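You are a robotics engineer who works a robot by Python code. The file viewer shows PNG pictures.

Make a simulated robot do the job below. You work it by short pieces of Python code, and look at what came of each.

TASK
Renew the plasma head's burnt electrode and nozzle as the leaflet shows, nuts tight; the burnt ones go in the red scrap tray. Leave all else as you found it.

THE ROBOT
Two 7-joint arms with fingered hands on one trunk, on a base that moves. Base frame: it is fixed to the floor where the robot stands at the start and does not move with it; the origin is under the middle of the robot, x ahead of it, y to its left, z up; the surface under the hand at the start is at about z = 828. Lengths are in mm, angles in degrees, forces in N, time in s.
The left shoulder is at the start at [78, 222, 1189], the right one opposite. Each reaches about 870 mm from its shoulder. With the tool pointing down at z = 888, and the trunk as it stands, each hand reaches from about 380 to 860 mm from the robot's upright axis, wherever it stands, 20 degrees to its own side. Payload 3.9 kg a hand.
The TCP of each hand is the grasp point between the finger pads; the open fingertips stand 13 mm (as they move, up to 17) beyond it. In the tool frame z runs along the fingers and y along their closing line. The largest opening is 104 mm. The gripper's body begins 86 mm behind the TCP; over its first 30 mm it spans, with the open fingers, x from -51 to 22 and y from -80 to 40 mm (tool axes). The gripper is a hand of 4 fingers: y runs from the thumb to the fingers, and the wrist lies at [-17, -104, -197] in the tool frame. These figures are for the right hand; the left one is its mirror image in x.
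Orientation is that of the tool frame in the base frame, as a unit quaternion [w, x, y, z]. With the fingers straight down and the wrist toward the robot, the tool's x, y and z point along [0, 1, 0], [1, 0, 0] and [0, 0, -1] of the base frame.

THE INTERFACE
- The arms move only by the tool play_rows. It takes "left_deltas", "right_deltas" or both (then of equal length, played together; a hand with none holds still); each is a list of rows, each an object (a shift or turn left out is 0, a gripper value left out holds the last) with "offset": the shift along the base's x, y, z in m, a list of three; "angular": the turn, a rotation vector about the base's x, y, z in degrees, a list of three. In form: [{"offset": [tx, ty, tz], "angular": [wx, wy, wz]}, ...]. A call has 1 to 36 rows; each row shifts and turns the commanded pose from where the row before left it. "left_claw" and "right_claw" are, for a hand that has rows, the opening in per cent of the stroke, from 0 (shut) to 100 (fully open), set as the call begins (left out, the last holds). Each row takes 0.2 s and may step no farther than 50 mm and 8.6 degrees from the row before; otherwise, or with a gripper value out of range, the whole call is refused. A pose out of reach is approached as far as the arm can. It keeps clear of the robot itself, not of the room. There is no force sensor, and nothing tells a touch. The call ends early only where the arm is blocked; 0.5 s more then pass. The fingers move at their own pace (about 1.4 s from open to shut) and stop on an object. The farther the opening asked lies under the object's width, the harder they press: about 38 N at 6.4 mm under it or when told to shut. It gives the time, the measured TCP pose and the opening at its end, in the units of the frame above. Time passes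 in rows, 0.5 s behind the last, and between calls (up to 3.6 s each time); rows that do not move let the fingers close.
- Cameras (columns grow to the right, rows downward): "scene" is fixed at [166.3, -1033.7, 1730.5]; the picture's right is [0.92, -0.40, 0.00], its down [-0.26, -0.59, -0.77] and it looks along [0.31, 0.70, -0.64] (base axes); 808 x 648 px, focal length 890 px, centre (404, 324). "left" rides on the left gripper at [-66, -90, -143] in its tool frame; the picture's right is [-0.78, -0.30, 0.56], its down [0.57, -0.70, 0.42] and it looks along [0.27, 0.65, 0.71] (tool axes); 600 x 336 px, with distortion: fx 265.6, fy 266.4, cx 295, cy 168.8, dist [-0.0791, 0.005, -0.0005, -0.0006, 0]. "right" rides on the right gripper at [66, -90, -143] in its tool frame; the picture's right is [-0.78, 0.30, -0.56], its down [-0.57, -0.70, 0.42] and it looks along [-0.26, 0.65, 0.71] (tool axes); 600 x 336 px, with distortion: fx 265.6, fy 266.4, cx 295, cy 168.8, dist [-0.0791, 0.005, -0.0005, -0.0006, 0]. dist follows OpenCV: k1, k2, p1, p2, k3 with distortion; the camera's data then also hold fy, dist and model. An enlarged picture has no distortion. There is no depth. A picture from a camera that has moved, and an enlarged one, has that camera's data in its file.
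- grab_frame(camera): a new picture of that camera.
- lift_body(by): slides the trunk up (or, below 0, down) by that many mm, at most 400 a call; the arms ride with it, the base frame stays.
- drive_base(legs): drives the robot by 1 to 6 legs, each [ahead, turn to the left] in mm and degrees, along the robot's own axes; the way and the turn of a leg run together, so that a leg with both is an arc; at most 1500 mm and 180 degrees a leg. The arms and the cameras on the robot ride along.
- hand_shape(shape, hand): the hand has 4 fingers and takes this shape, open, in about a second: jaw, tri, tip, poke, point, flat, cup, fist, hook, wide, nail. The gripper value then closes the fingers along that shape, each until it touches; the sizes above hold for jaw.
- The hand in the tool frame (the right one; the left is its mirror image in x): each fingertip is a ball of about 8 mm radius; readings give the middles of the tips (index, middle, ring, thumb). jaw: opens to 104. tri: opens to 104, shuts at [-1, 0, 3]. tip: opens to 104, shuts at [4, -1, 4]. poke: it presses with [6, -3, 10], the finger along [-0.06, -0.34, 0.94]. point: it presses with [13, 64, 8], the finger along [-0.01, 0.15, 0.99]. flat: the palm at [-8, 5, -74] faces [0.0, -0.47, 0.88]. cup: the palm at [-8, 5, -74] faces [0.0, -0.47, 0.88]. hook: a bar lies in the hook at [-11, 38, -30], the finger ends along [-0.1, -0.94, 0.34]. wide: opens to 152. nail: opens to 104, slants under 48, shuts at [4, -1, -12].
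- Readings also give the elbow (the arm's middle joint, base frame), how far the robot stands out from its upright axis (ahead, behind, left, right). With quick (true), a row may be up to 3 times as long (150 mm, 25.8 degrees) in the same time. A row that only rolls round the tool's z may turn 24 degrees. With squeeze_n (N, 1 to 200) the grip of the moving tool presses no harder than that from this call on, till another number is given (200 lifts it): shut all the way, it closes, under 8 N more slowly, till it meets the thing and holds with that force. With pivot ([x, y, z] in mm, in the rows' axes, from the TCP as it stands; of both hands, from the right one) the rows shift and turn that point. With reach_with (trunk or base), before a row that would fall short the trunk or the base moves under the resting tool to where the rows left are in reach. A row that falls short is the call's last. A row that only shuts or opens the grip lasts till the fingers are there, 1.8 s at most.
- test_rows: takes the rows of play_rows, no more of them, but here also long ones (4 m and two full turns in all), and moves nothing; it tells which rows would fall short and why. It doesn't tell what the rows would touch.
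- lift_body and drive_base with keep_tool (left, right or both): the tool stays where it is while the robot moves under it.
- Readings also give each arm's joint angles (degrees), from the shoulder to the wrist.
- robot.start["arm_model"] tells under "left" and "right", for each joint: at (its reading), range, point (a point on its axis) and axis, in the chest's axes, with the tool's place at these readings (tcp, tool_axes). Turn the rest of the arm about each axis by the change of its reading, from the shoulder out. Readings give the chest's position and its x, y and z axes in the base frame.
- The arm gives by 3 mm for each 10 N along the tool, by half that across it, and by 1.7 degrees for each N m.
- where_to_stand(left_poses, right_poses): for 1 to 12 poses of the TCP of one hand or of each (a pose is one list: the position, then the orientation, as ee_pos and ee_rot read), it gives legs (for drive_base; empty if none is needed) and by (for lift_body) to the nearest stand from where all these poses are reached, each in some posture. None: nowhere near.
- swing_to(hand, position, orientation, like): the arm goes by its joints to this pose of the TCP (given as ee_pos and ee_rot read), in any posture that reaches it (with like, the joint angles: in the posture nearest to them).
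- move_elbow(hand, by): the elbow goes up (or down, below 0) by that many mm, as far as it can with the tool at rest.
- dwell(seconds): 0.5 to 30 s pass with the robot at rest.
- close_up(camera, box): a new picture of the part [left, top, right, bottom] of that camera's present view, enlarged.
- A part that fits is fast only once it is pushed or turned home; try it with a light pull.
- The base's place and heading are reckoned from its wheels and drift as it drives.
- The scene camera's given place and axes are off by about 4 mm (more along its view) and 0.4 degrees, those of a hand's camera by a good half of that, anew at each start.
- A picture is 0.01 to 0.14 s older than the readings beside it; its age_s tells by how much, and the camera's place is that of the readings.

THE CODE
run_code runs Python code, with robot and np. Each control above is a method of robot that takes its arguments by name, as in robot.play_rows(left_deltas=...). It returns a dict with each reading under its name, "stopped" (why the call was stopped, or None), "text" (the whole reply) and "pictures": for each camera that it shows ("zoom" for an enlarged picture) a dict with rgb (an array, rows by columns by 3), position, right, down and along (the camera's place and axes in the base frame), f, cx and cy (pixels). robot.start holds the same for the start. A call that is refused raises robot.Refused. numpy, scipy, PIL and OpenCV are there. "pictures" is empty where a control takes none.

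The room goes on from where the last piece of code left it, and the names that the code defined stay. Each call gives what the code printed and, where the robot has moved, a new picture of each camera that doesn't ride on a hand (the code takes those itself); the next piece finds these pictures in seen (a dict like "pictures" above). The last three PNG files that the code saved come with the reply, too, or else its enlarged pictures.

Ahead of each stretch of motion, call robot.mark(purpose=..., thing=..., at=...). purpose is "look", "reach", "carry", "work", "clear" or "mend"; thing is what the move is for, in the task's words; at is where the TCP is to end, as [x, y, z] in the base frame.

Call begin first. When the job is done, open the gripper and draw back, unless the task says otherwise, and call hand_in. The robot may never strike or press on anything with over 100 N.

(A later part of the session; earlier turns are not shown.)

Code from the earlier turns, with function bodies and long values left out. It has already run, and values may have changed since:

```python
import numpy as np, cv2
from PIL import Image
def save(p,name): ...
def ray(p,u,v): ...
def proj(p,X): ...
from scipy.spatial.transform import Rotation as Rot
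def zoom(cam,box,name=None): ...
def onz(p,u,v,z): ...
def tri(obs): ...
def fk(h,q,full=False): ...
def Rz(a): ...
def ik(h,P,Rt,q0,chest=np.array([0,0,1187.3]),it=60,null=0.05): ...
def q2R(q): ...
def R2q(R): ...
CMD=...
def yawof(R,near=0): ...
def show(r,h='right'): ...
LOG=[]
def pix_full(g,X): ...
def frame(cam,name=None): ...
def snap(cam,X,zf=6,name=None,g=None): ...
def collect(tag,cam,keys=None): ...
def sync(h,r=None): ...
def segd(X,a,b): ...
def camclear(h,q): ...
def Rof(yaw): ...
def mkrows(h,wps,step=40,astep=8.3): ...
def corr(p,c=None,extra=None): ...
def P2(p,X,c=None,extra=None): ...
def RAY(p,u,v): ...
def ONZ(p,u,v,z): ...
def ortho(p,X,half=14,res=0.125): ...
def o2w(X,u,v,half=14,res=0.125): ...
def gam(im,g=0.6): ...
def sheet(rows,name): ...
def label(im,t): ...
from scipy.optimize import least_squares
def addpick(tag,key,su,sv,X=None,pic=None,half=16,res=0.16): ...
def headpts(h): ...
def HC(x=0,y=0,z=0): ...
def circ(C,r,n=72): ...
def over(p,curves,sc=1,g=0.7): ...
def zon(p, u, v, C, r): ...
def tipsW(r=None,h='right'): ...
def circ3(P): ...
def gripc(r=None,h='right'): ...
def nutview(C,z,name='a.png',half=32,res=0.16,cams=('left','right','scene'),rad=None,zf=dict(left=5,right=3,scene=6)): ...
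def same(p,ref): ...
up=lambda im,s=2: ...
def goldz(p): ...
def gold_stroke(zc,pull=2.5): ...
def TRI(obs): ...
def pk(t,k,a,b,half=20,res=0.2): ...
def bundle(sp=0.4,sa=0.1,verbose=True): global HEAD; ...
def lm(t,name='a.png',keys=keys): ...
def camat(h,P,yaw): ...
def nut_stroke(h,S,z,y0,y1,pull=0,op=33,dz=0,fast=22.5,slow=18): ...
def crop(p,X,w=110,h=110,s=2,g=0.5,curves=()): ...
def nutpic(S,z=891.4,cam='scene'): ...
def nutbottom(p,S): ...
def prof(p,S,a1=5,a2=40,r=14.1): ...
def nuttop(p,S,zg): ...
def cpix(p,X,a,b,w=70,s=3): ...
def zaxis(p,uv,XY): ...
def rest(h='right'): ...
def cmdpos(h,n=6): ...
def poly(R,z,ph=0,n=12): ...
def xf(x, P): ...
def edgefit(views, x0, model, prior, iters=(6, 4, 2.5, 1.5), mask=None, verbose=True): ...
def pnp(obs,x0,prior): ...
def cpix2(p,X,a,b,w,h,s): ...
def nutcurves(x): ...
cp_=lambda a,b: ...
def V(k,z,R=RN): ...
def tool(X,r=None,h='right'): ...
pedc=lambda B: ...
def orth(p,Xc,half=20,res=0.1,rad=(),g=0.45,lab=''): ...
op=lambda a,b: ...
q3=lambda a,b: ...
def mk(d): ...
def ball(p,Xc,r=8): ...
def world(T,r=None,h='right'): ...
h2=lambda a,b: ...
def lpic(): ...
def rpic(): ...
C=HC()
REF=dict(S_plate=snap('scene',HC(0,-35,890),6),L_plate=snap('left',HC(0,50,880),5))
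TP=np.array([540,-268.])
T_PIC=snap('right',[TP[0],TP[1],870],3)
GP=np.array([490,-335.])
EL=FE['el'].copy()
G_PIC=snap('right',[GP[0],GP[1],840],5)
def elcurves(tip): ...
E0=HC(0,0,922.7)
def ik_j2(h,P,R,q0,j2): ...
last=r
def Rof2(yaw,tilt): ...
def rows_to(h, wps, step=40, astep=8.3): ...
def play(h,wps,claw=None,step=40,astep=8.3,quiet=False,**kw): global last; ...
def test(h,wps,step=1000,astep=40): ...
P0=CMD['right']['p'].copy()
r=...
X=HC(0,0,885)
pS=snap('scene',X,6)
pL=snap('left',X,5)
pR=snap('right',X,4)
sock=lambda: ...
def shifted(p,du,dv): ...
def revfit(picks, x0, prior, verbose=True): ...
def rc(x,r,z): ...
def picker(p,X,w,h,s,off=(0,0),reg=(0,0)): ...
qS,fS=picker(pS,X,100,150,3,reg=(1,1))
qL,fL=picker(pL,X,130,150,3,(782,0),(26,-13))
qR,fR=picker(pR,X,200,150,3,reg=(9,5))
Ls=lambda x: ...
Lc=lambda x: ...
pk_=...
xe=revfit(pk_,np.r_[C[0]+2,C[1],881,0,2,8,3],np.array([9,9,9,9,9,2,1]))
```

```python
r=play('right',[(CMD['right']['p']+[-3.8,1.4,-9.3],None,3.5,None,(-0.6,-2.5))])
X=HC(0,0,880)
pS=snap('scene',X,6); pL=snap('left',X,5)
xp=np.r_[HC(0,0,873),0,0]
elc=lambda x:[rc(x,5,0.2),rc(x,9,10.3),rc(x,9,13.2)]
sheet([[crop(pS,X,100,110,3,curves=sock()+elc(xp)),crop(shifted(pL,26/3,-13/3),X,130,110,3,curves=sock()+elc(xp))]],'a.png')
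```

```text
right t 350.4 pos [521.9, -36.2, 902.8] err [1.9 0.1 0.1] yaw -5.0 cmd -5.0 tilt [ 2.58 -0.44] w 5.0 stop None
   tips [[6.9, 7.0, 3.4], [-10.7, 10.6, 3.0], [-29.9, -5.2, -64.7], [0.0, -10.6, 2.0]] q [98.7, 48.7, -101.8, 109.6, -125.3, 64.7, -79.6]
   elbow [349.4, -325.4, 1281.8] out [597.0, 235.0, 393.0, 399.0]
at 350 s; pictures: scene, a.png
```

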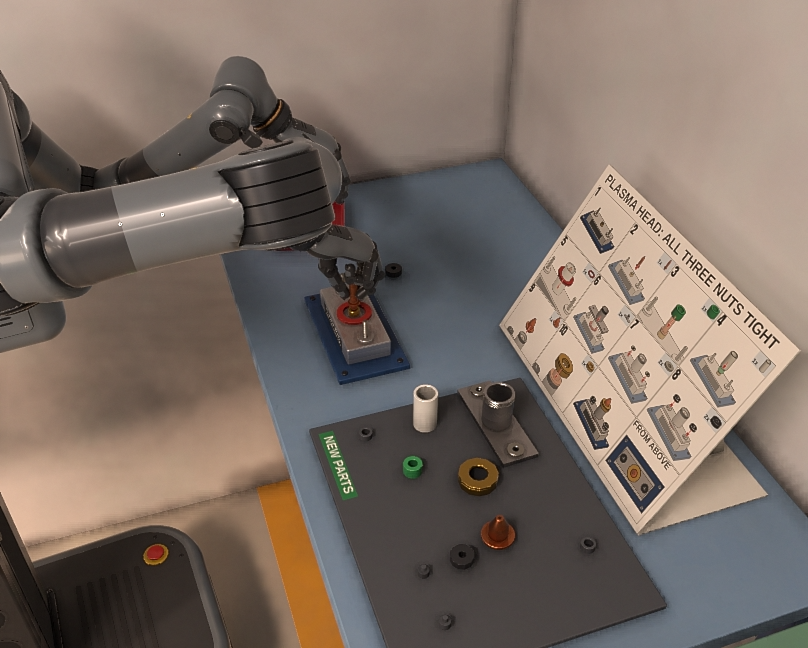

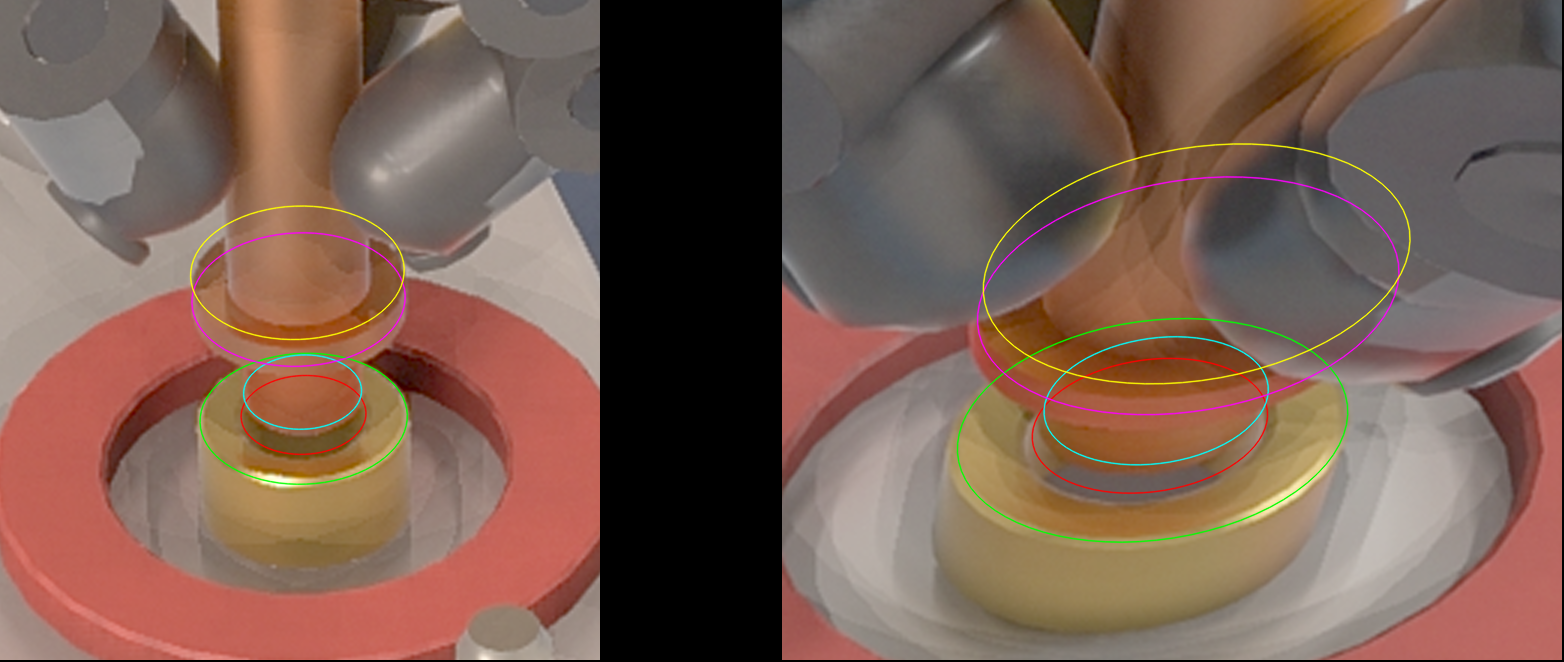

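```python
robot.mark(purpose='work',thing='new electrode',at=[521.5,-36.3,890])
r=play('right',[(CMD['right']['p']+[0,0,-13.5],None,2)])
X=HC(0,0,878)
pS=snap('scene',X,6); pL=snap('left',X,5)
xp=np.r_[HC(0,0,860.4),0,0]
sheet([[crop(pS,X,100,110,3,curves=elc(xp)[1:]),crop(shifted(pL,26/3,-13/3),X,130,110,3,curves=elc(xp)[1:])]],'a.png')
```

```text
right t 352.1 pos [521.4, -35.8, 891.5] err [1.4 0.5 2.3] yaw -5.0 cmd -5.0 tilt [ 2.74 -0.44] w 5.1 stop None
   tips [[6.5, 6.6, 3.2], [-10.7, 10.6, 3.0], [-29.9, -5.2, -64.7], [0.0, -10.6, 2.0]] q [97.5, 47.7, -102.3, 109.0, -126.9, 64.4, -78.5]
   elbow [355.6, -324.9, 1270.2] out [596.0, 235.0, 393.0, 397.0]
at 352 s; pictures: scene, a.png
```

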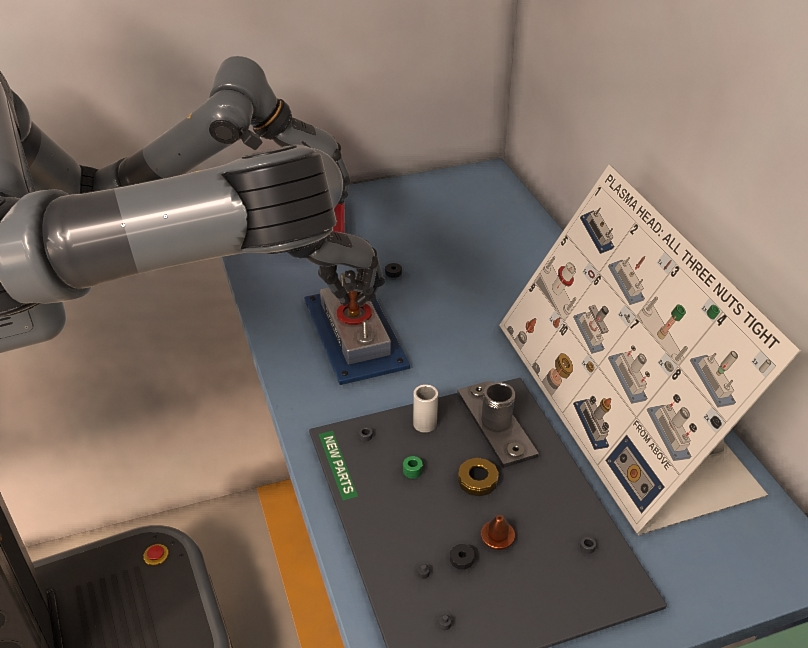

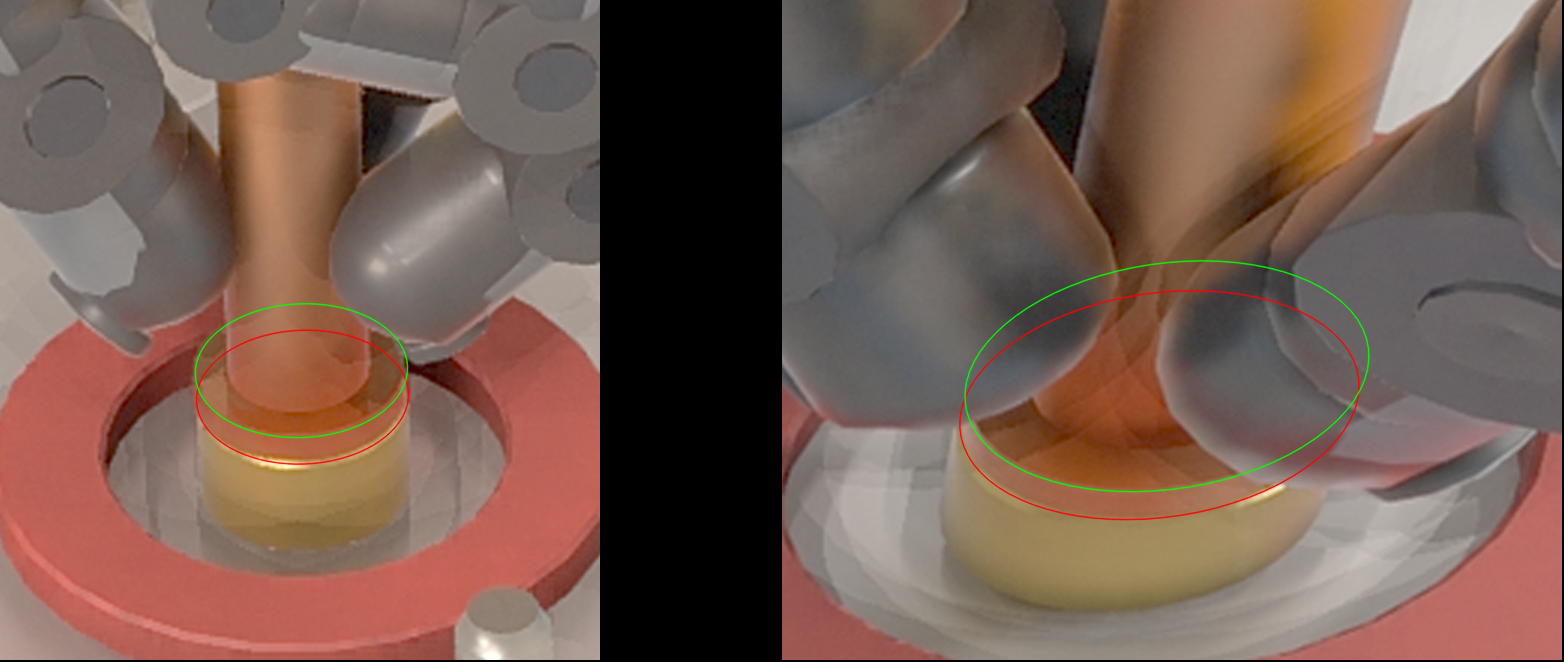

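```python
robot.mark(purpose='clear',thing='new electrode',at=[522,-40,945])
r=play('right',[(None,None),(None,None)],claw=36)
tp=np.array(r['right_fingertips']); assert abs(tp[0,1]-tp[1,1])<3.5 and r['right_grip_width']>30
r=play('right',[([C[0]-1,C[1]+1,942],None,18,None,(0,0))])
X=HC(0,0,895)
pS=snap('scene',X,6); pL=snap('left',X,3.5)
sheet([[crop(REF['S_el'],X,100,150,2,curves=elcurves(E0)),crop(pS,X,100,150,2,curves=elcurves(E0)),crop(shifted(pL,26/3*.7,-13/3*.7),X,130,150,2,curves=elcurves(E0))]],'a.png')
print(ONZ(G_PIC,*P2(G_PIC,[GP[0],GP[1],843])[0],843))
Image.fromarray(over(G_PIC,[circ([*GP,843],12.5),circ([*GP,828],12.5)],2)).save('b.png')
pS=snap('scene',[GP[0],GP[1],840],6); Image.fromarray(over(pS,[circ([*GP,828],12.5),circ([*GP,843],12.5)],1)).save('c.png')
```

```text
right t 353.7 pos [521.6, -37.1, 891.7] err [ 1.6 -0.8  2.5] yaw -5.0 cmd -5.0 tilt [ 2.65 -0.52] w 38.3 stop None
   tips [[9.1, 26.0, 3.7], [-11.5, 26.7, 4.2], [-29.9, -6.6, -54.1], [0.2, -27.1, 3.2]] q [97.5, 47.7, -102.3, 108.9, -126.9, 64.4, -78.4]
   elbow [355.6, -324.9, 1270.2] out [597.0, 235.0, 393.0, 396.0]
right t 354.9 pos [525.6, -40.1, 942.0] err [ 2.8 -0.4  0. ] yaw -5.0 cmd -5.0 tilt [0.57 0.06] w 38.4 stop None
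   tips [[9.1, 26.0, 3.7], [-11.5, 26.7, 4.2], [-29.9, -6.6, -54.1], [0.2, -27.1, 3.2]] q [101.5, 53.0, -99.4, 109.6, -117.6, 64.4, -86.4]
   elbow [336.2, -340.1, 1297.3] out [597.0, 235.0, 393.0, 414.0]
[ 490. -335.  843.]
at 355 s; pictures: scene, a.png, b.png, c.png
```

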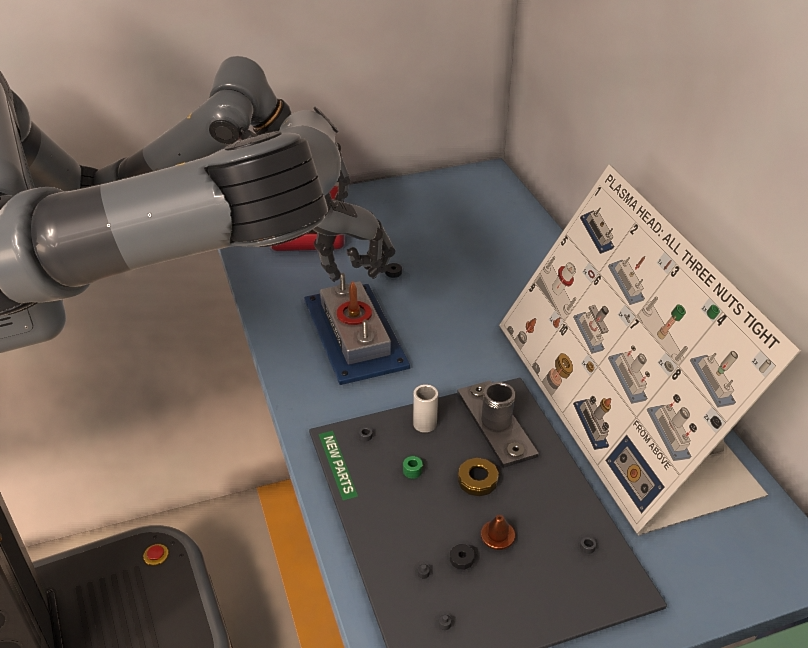

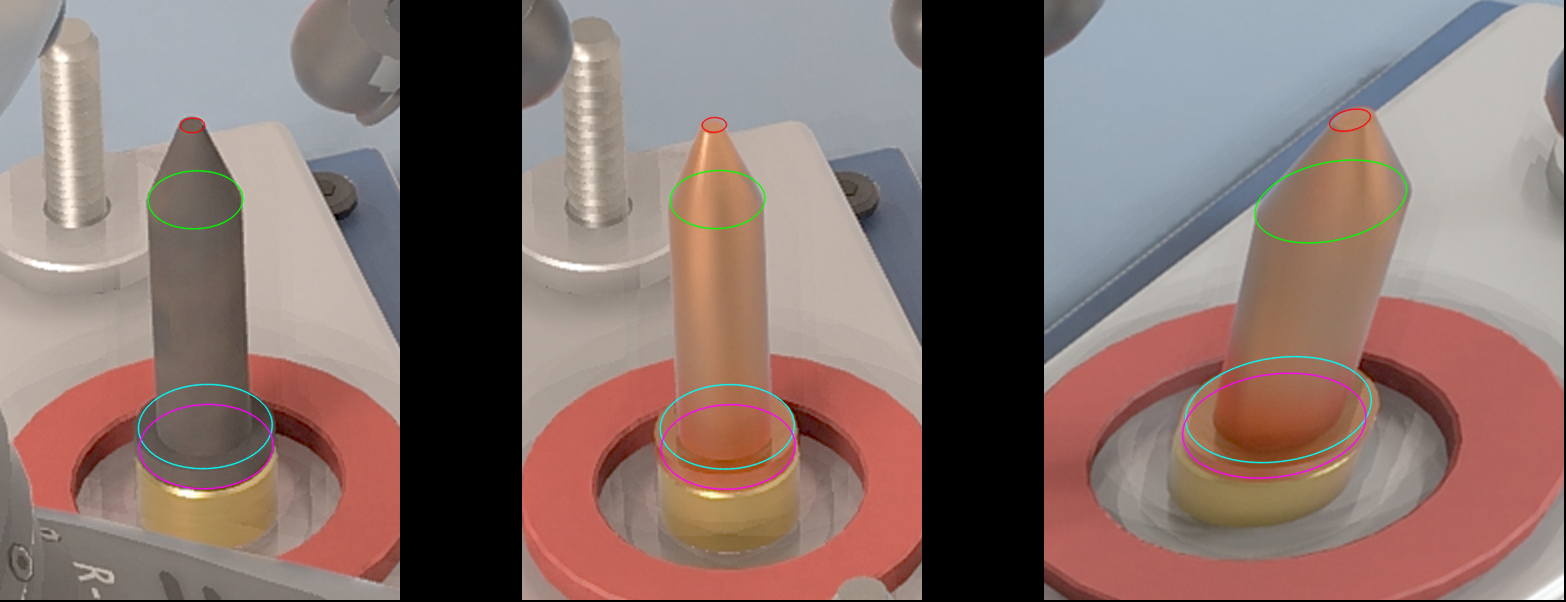

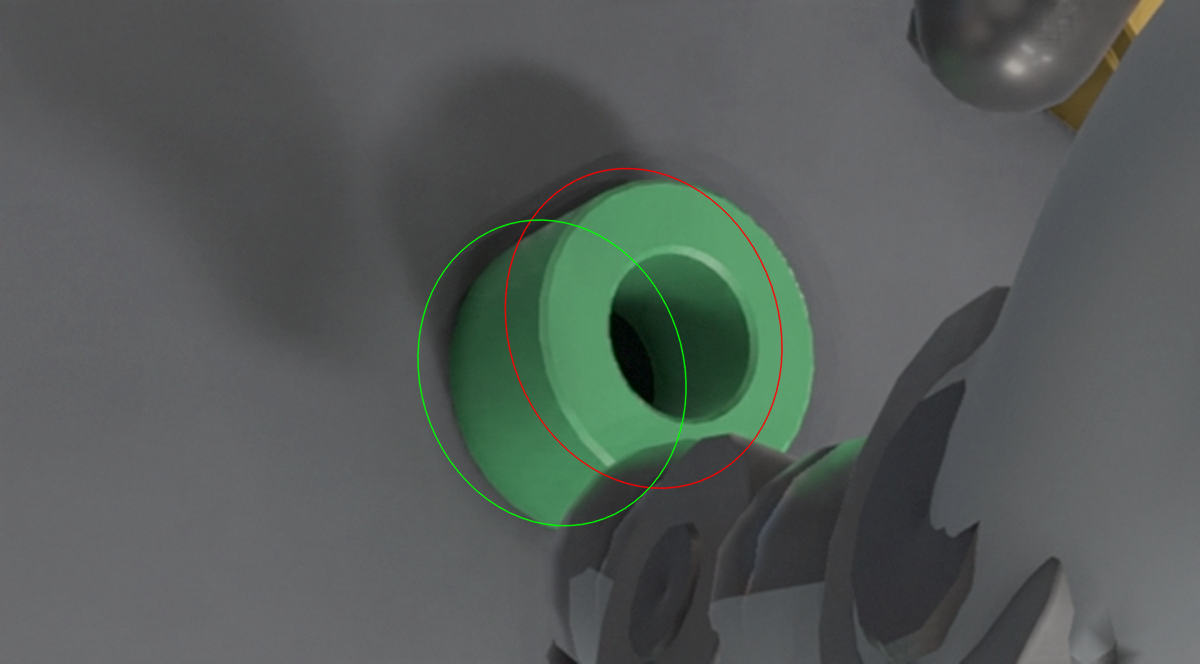

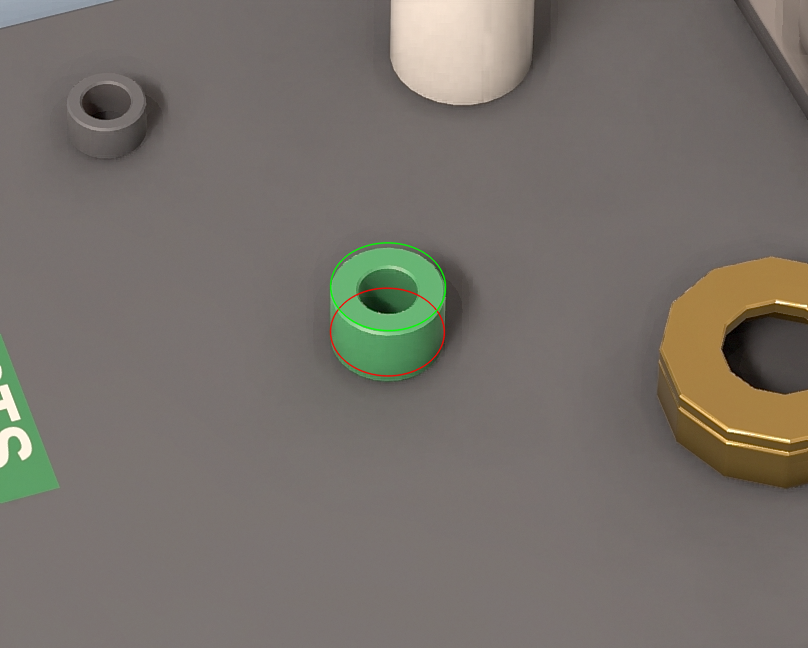

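```python
robot.mark(purpose='reach',thing='green ring',at=[489.7,-335.6,841.5])
r=play('right',[([505,-200,945],None,41),([491,-325,915],None,34),([489.7,-335.6,872],None,23),([489.7,-335.6,848],None,12),([489.7,-335.6,841],None,3.6)])
GR=np.array([489.6,-336.5,843]); print(tool(GR).round(1))
pR=snap('right',GR,4); W=tipsW()
Image.fromarray(over(pR,[circ(GR,12.5)]+[ball(pR,w) for w in W[[0,1,3]]],2)).save('a.png')
```

```text
right t 358.1 pos [493.4, -335.5, 842.2] err [3.7 0.1 1.2] yaw -4.9 cmd -5.0 tilt [0.25 0.23] w 38.4 stop None
   tips [[9.1, 26.0, 3.7], [-11.5, 26.7, 4.2], [-29.9, -6.6, -54.1], [0.2, -27.1, 3.2]] q [89.4, 94.8, -118.0, 114.2, -131.3, 30.2, -109.0]
   elbow [177.7, -484.5, 1271.9] out [597.0, 235.0, 393.0, 562.0]
[-1.3 -3.7 -0.8]
at 358 s; pictures: scene, a.png
```

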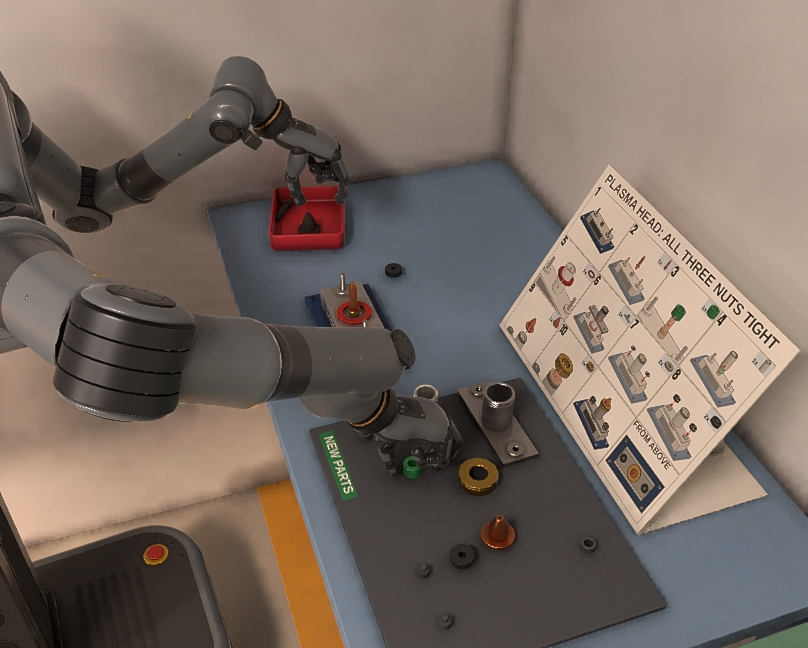

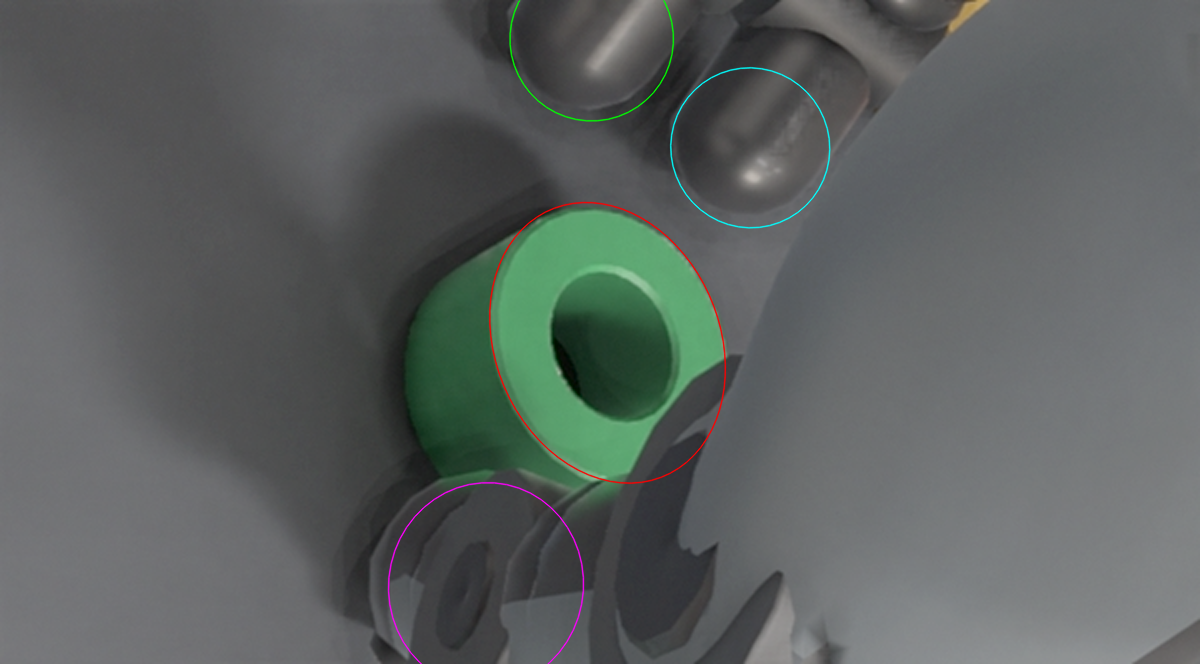

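```python
cp=cmdpos('right'); print(cp-CMD['right']['p']); CMD['right']['p']=cp
# residual lean of the commanded pose, as read since the block
CMD['right']['R']=Rot.from_rotvec(np.radians([0.1,-0.3,0])).as_matrix()@CMD['right']['R']
r=play('right',[([489.2,-335.6,841.2],None)])
r=play('right',[(None,None),(None,None),(None,None)],claw=0,squeeze_n=10)
gripc()
pS=snap('scene',[GP[0],GP[1],840],6); save(pS,'b.png')
pR=snap('right',GR,4); Image.fromarray(over(pR,[circ(GR,12.5)],2)).save('a.png')
```

```text
[ 2.68416669 -0.86654777  1.375     ]
right t 358.8 pos [488.3, -334.6, 841.8] err [-0.9  1.   0.6] yaw -5.1 cmd -5.0 tilt [-0.01 -0.16] w 38.4 stop None
   tips [[9.1, 26.0, 3.7], [-11.5, 26.7, 4.2], [-29.9, -6.6, -54.1], [0.2, -27.1, 3.2]] q [89.1, 95.0, -117.8, 115.0, -132.2, 31.0, -108.5]
   elbow [176.3, -486.0, 1272.5] out [597.0, 235.0, 393.0, 562.0]
right t 360.7 pos [488.2, -334.8, 841.6] err [-1.   0.8  0.4] yaw -5.1 cmd -5.0 tilt [-0.01 -0.16] w 15.5 stop None
   tips [[8.1, 12.0, 4.4], [-11.3, 16.5, 3.6], [-29.9, -6.6, -54.1], [-0.2, -19.3, 2.9]] q [89.1, 95.0, -117.9, 115.0, -132.2, 31.0, -108.5]
   elbow [176.3, -486.0, 1272.5] out [597.0, 235.0, 393.0, 562.0]
grip centre tool [-5.2 -1.2] R-8 10.7 world [ 486.5 -339.9] z [837.2 838.  838.7]
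at 361 s; pictures: scene, b.png, a.png
```

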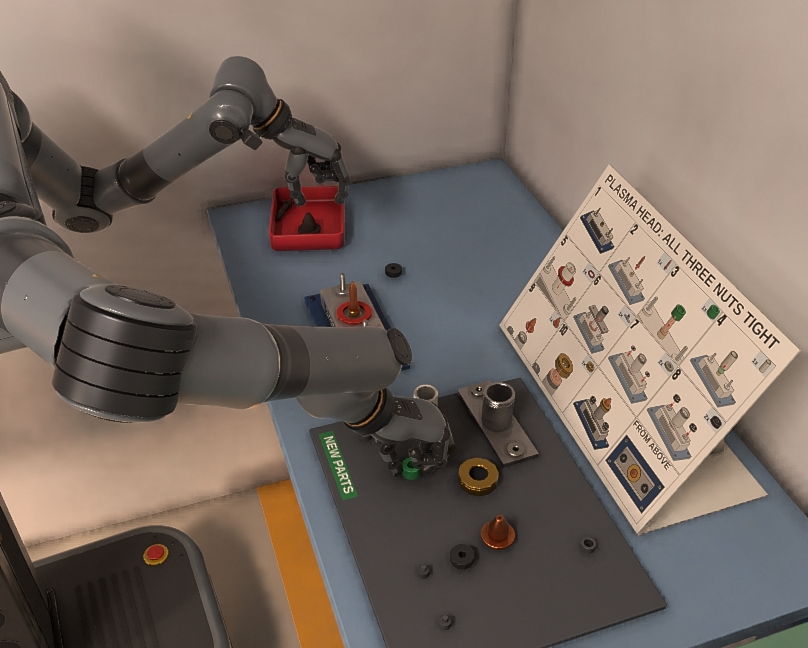

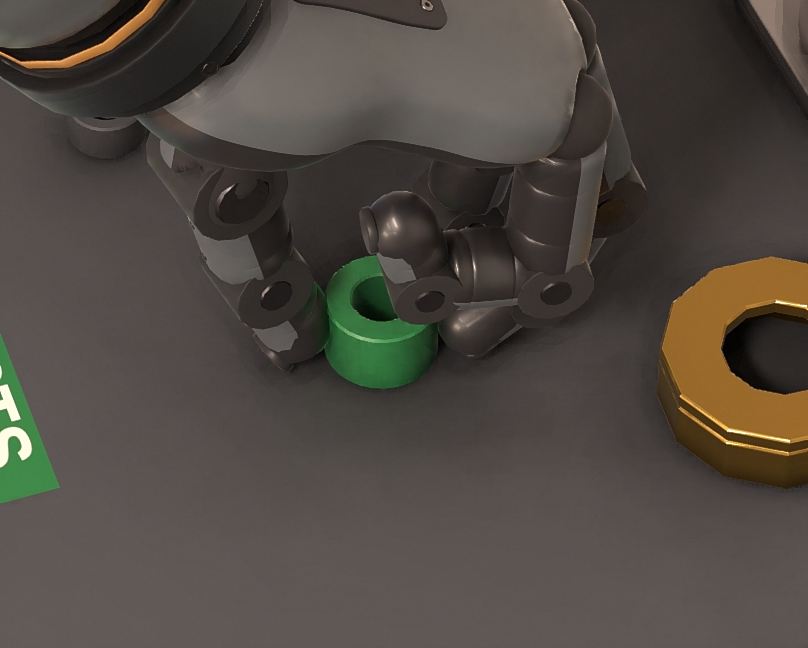

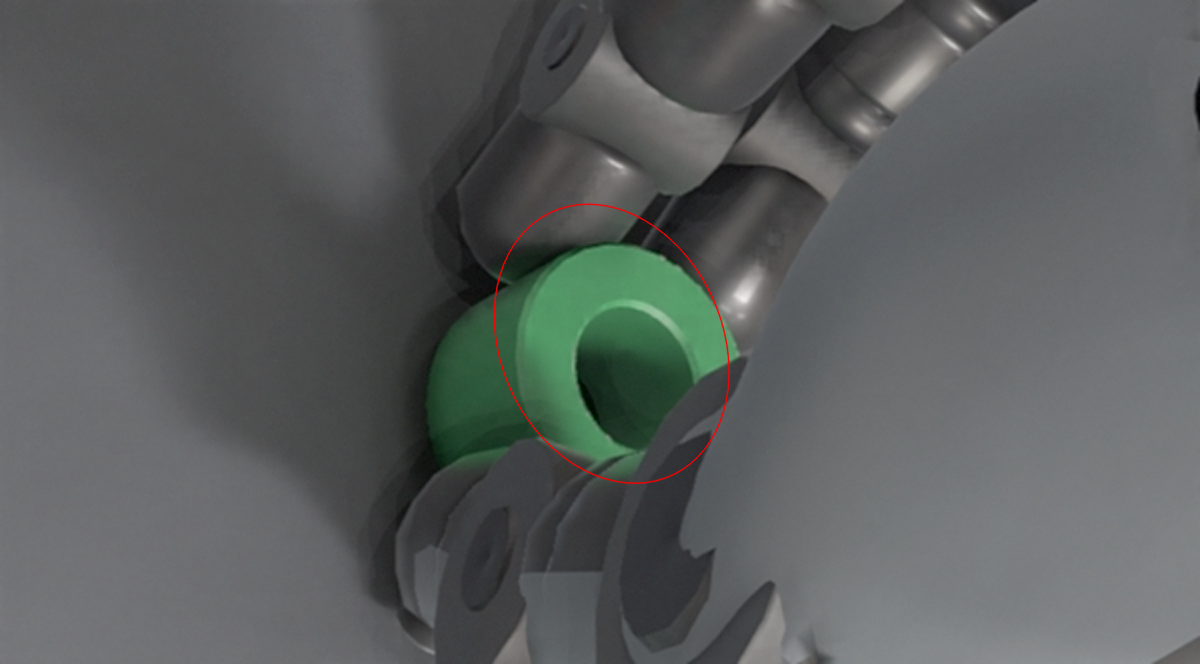

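```python
robot.mark(purpose='carry',thing='green ring',at=[525,-36.5,888])
r=play('right',[([489,-335,865],None,12),([491,-322,915],None,26),([505,-200,950],None,43),([C[0],C[1]-10,952],None,38),([C[0]+1.4,C[1]+4.2,940],None,10)])
gripc()
X=HC(0,0,928)
pS=snap('scene',X,6); pL=snap('left',X,4.5)
xp=np.r_[HC(0,0,926.5),0,0]
rg=lambda x:[rc(x,12.3,0.3),rc(x,12.3,14.7),rc(x,6.9,15)]
regL=lambda p:shifted(p,26/3*p['f']/1300,-13/3*p['f']/1300)
print(pL['f'])
sheet([[crop(pS,X,100,130,3,curves=rg(xp)+elcurves(E0)[1:2]),crop(regL(pL),X,130,130,3,curves=rg(xp)+elcurves(E0)[1:2])]],'a.png')
```

```text
right t 363.9 pos [524.0, -35.7, 939.0] err [-1.2  0.8 -1. ] yaw -4.9 cmd -5.0 tilt [-0.25 -0.07] w 15.4 stop None
   tips [[8.1, 12.0, 4.4], [-11.6, 15.2, 3.2], [-30.2, -4.7, -64.4], [-0.5, -18.3, 2.9]] q [102.6, 51.9, -100.6, 108.9, -116.1, 63.9, -86.4]
   elbow [340.0, -332.5, 1299.4] out [597.0, 235.0, 393.0, 408.0]
grip centre tool [-4.1 -0.9] R-8 9.8 world [522.7 -39.7] z [934.5 935.8 936.2]
861.6
at 364 s; pictures: scene, a.png
```

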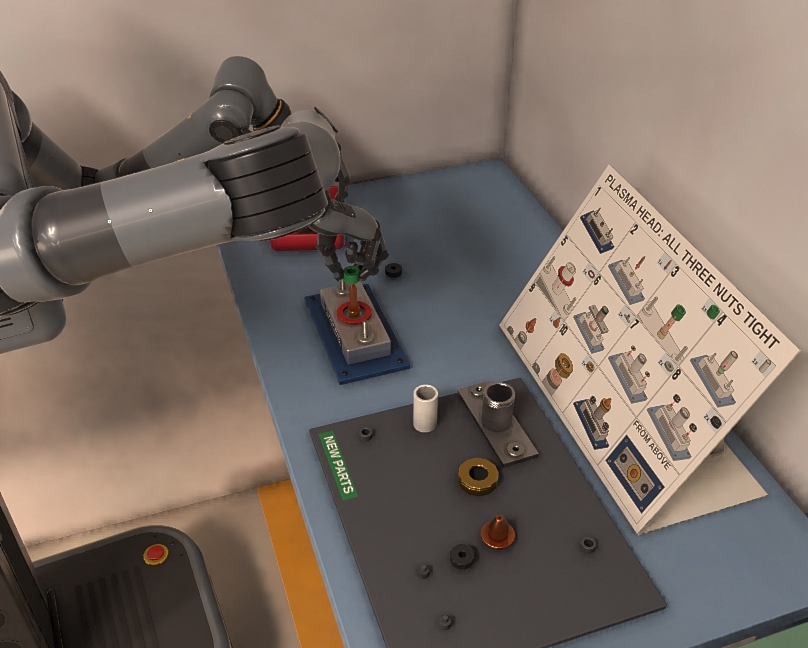

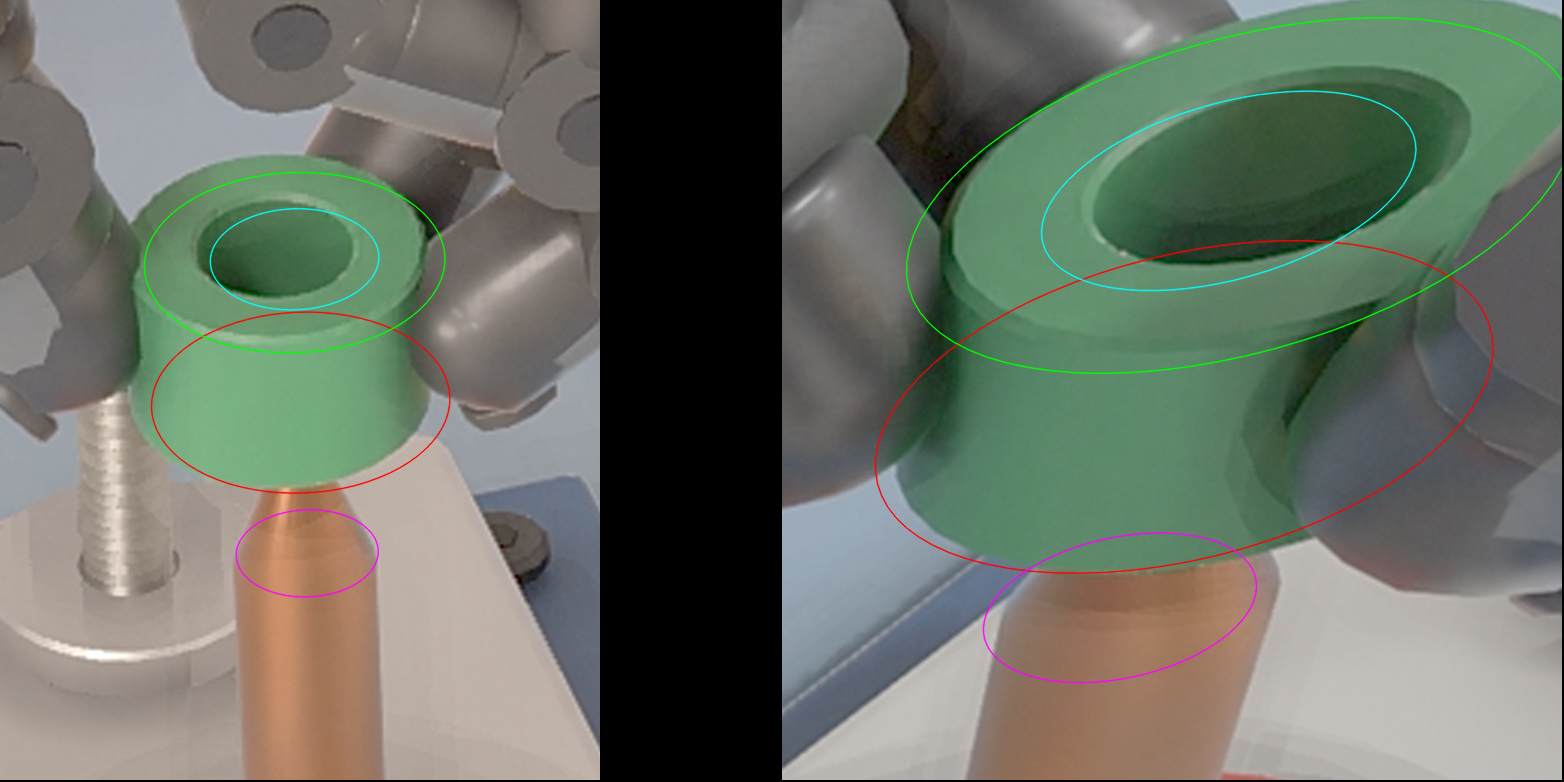

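```python
qS,fS=picker(pS,X,100,130,3); pL_=regL(pL); qL,fL=picker(pL_,X,130,130,3,(782,0),(15,-5))
pk_=fS('c',6.9,15,[(197,250),(360,243),(280,194),(279,297)])+fS('c',12.2,14.8,[(280,154),(136,255),(425,238),(280,338)])+fS('c',12.3,0.3,[(280,487),(180,465),(380,460),(134,410)])
pk_+=fL('c',6.9,15,[(1082,205),(1470,125),(1370,67),(1200,265)])+fL('c',12.2,14.8,[(952,235),(1160,337),(1100,78)])+fL('c',12.3,0.3,[(898,475),(960,547),(1130,575),(1280,545)])
xg=revfit(pk_,np.r_[C[0]-1,C[1],926.5,0,0],np.array([9,9,9,9,9]))
print((xg[:3]-HC(0,0,922.7)).round(2))
```

```text
fit [522.4, -39.6, 927.86, 3.31, 0.43] sd [0.22, 0.34, 0.18, 1.34, 0.97] 
 res [-0.3, -0.2, 0.0, -0.4, 0.1, -0.6, -0.1, -0.6, 0.4, 0.5, 0.2, 0.1, 0.1, 0.3, 0.5, -0.0, -0.1, -0.2, 0.3, 0.3, 0.6, 0.8, 0.4]
[-1.37  1.09  5.16]
at 364 s; pictures: none, as the robot has not moved
```

```python
robot.mark(purpose='work',thing='green ring',at=[526.6,-37,886])
P1=CMD['right']['p']+[1.4,-0.6,0]
r=play('right',[(P1+[0,0,-6],None,3,None,(-1.5,0)),(P1+[0,0,-30],None,3.5)])
X=HC(0,0,895)
pS=snap('scene',X,6); pL=snap('left',X,3.5)
xp=np.r_[HC(0,0,897.9),0,0]
sheet([[crop(pS,X,100,130,3,curves=rg(xp)+elcurves(E0)),crop(regL(pL),X,130,130,3,curves=rg(xp)+elcurves(E0))]],'a.png')
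```

```text
right t 366.2 pos [526.4, -36.7, 909.3] err [-0.2  0.4 -0.7] yaw -5.0 cmd -5.0 tilt [-0.06 -1.46] w 15.4 stop None
   tips [[8.1, 12.0, 4.4], [-11.6, 15.2, 3.2], [-30.2, -4.7, -64.4], [-0.5, -18.3, 2.9]] q [100.2, 48.5, -102.1, 106.9, -119.8, 63.8, -84.2]
   elbow [350.0, -322.9, 1287.0] out [597.0, 235.0, 393.0, 396.0]
at 366 s; pictures: scene, a.png
```

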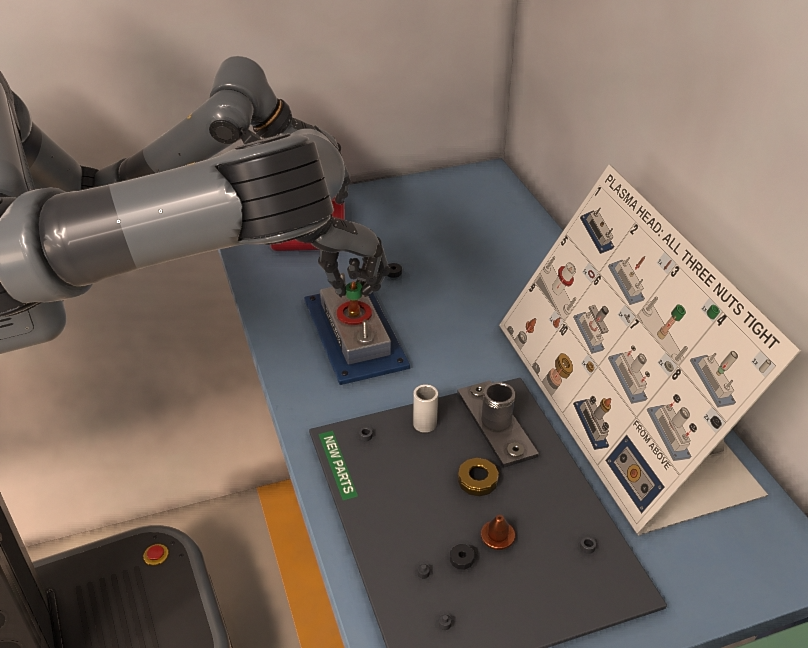

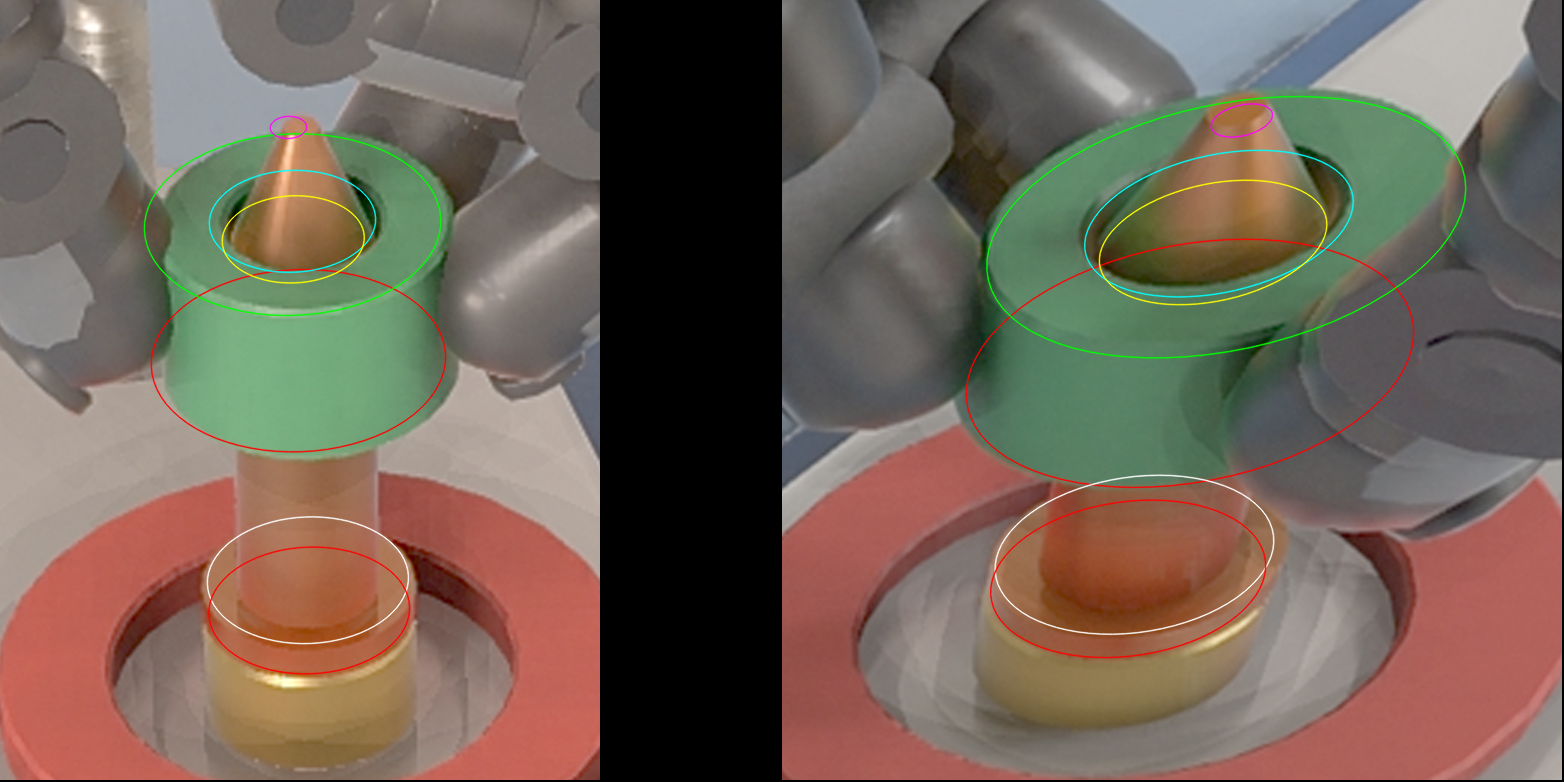

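```python
P1=CMD['right']['p']+[-0.9,0.2,0]
r=play('right',[(P1+[0,0,-4],None,4),(P1+[0,0,-23.5],None,4)])
robot.mark(purpose='clear',thing='green ring',at=[524,-40,945])
r=play('right',[(None,None),(None,None)],claw=45,quiet=True); assert r['right_grip_width']>38
r=play('right',[([C[0],C[1]+1,944],None,20,None,(0,0))])
X=HC(0,0,890)
pS=snap('scene',X,6); pL=snap('left',X,3.5)
xp=np.r_[HC(0,0,873.9),0,0]
sheet([[crop(REF['S_ring'],X,120,150,2,curves=rg(xp)),crop(pS,X,120,150,2,curves=rg(xp)),crop(regL(pL),X,170,150,2,curves=rg(xp))]],'a.png')
pS=snap('scene',[TP[0],TP[1],860],6); Image.fromarray(over(pS,[circ([*TP,828],16.2),circ([*TP,887.7],16.2),circ([*TP,887.7],13)],1.5)).save('c.png')
Image.fromarray(over(T_PIC,[circ([*TP,828],16.2),circ([*TP,887.7],16.2),circ([*TP,887.7],13)],1.5)).save('b.png')
```

```text
right t 368.0 pos [526.7, -35.9, 887.9] err [1.  1.  1.4] yaw -4.9 cmd -5.0 tilt [ 0.1  -1.46] w 15.2 stop None
   tips [[8.1, 12.0, 4.4], [-11.6, 15.2, 3.2], [-30.2, -4.7, -64.4], [-0.5, -18.3, 2.9]] q [98.1, 46.5, -103.0, 105.7, -122.6, 63.0, -82.3]
   elbow [353.1, -321.4, 1270.3] out [597.0, 235.0, 393.0, 390.0]
right t 370.9 pos [523.9, -40.4, 944.7] err [ 0.1 -0.7  0.7] yaw -5.1 cmd -5.0 tilt [-0.15  0.17] w 46.1 stop None
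   tips [[9.7, 31.3, 3.3], [-10.7, 31.5, 3.6], [-30.1, -7.3, -53.9], [-0.2, -32.6, 2.1]] q [102.6, 53.1, -100.1, 109.7, -116.1, 64.1, -86.9]
   elbow [336.5, -340.6, 1299.6] out [597.0, 235.0, 393.0, 413.0]
at 371 s; pictures: scene, c.png, b.png
```

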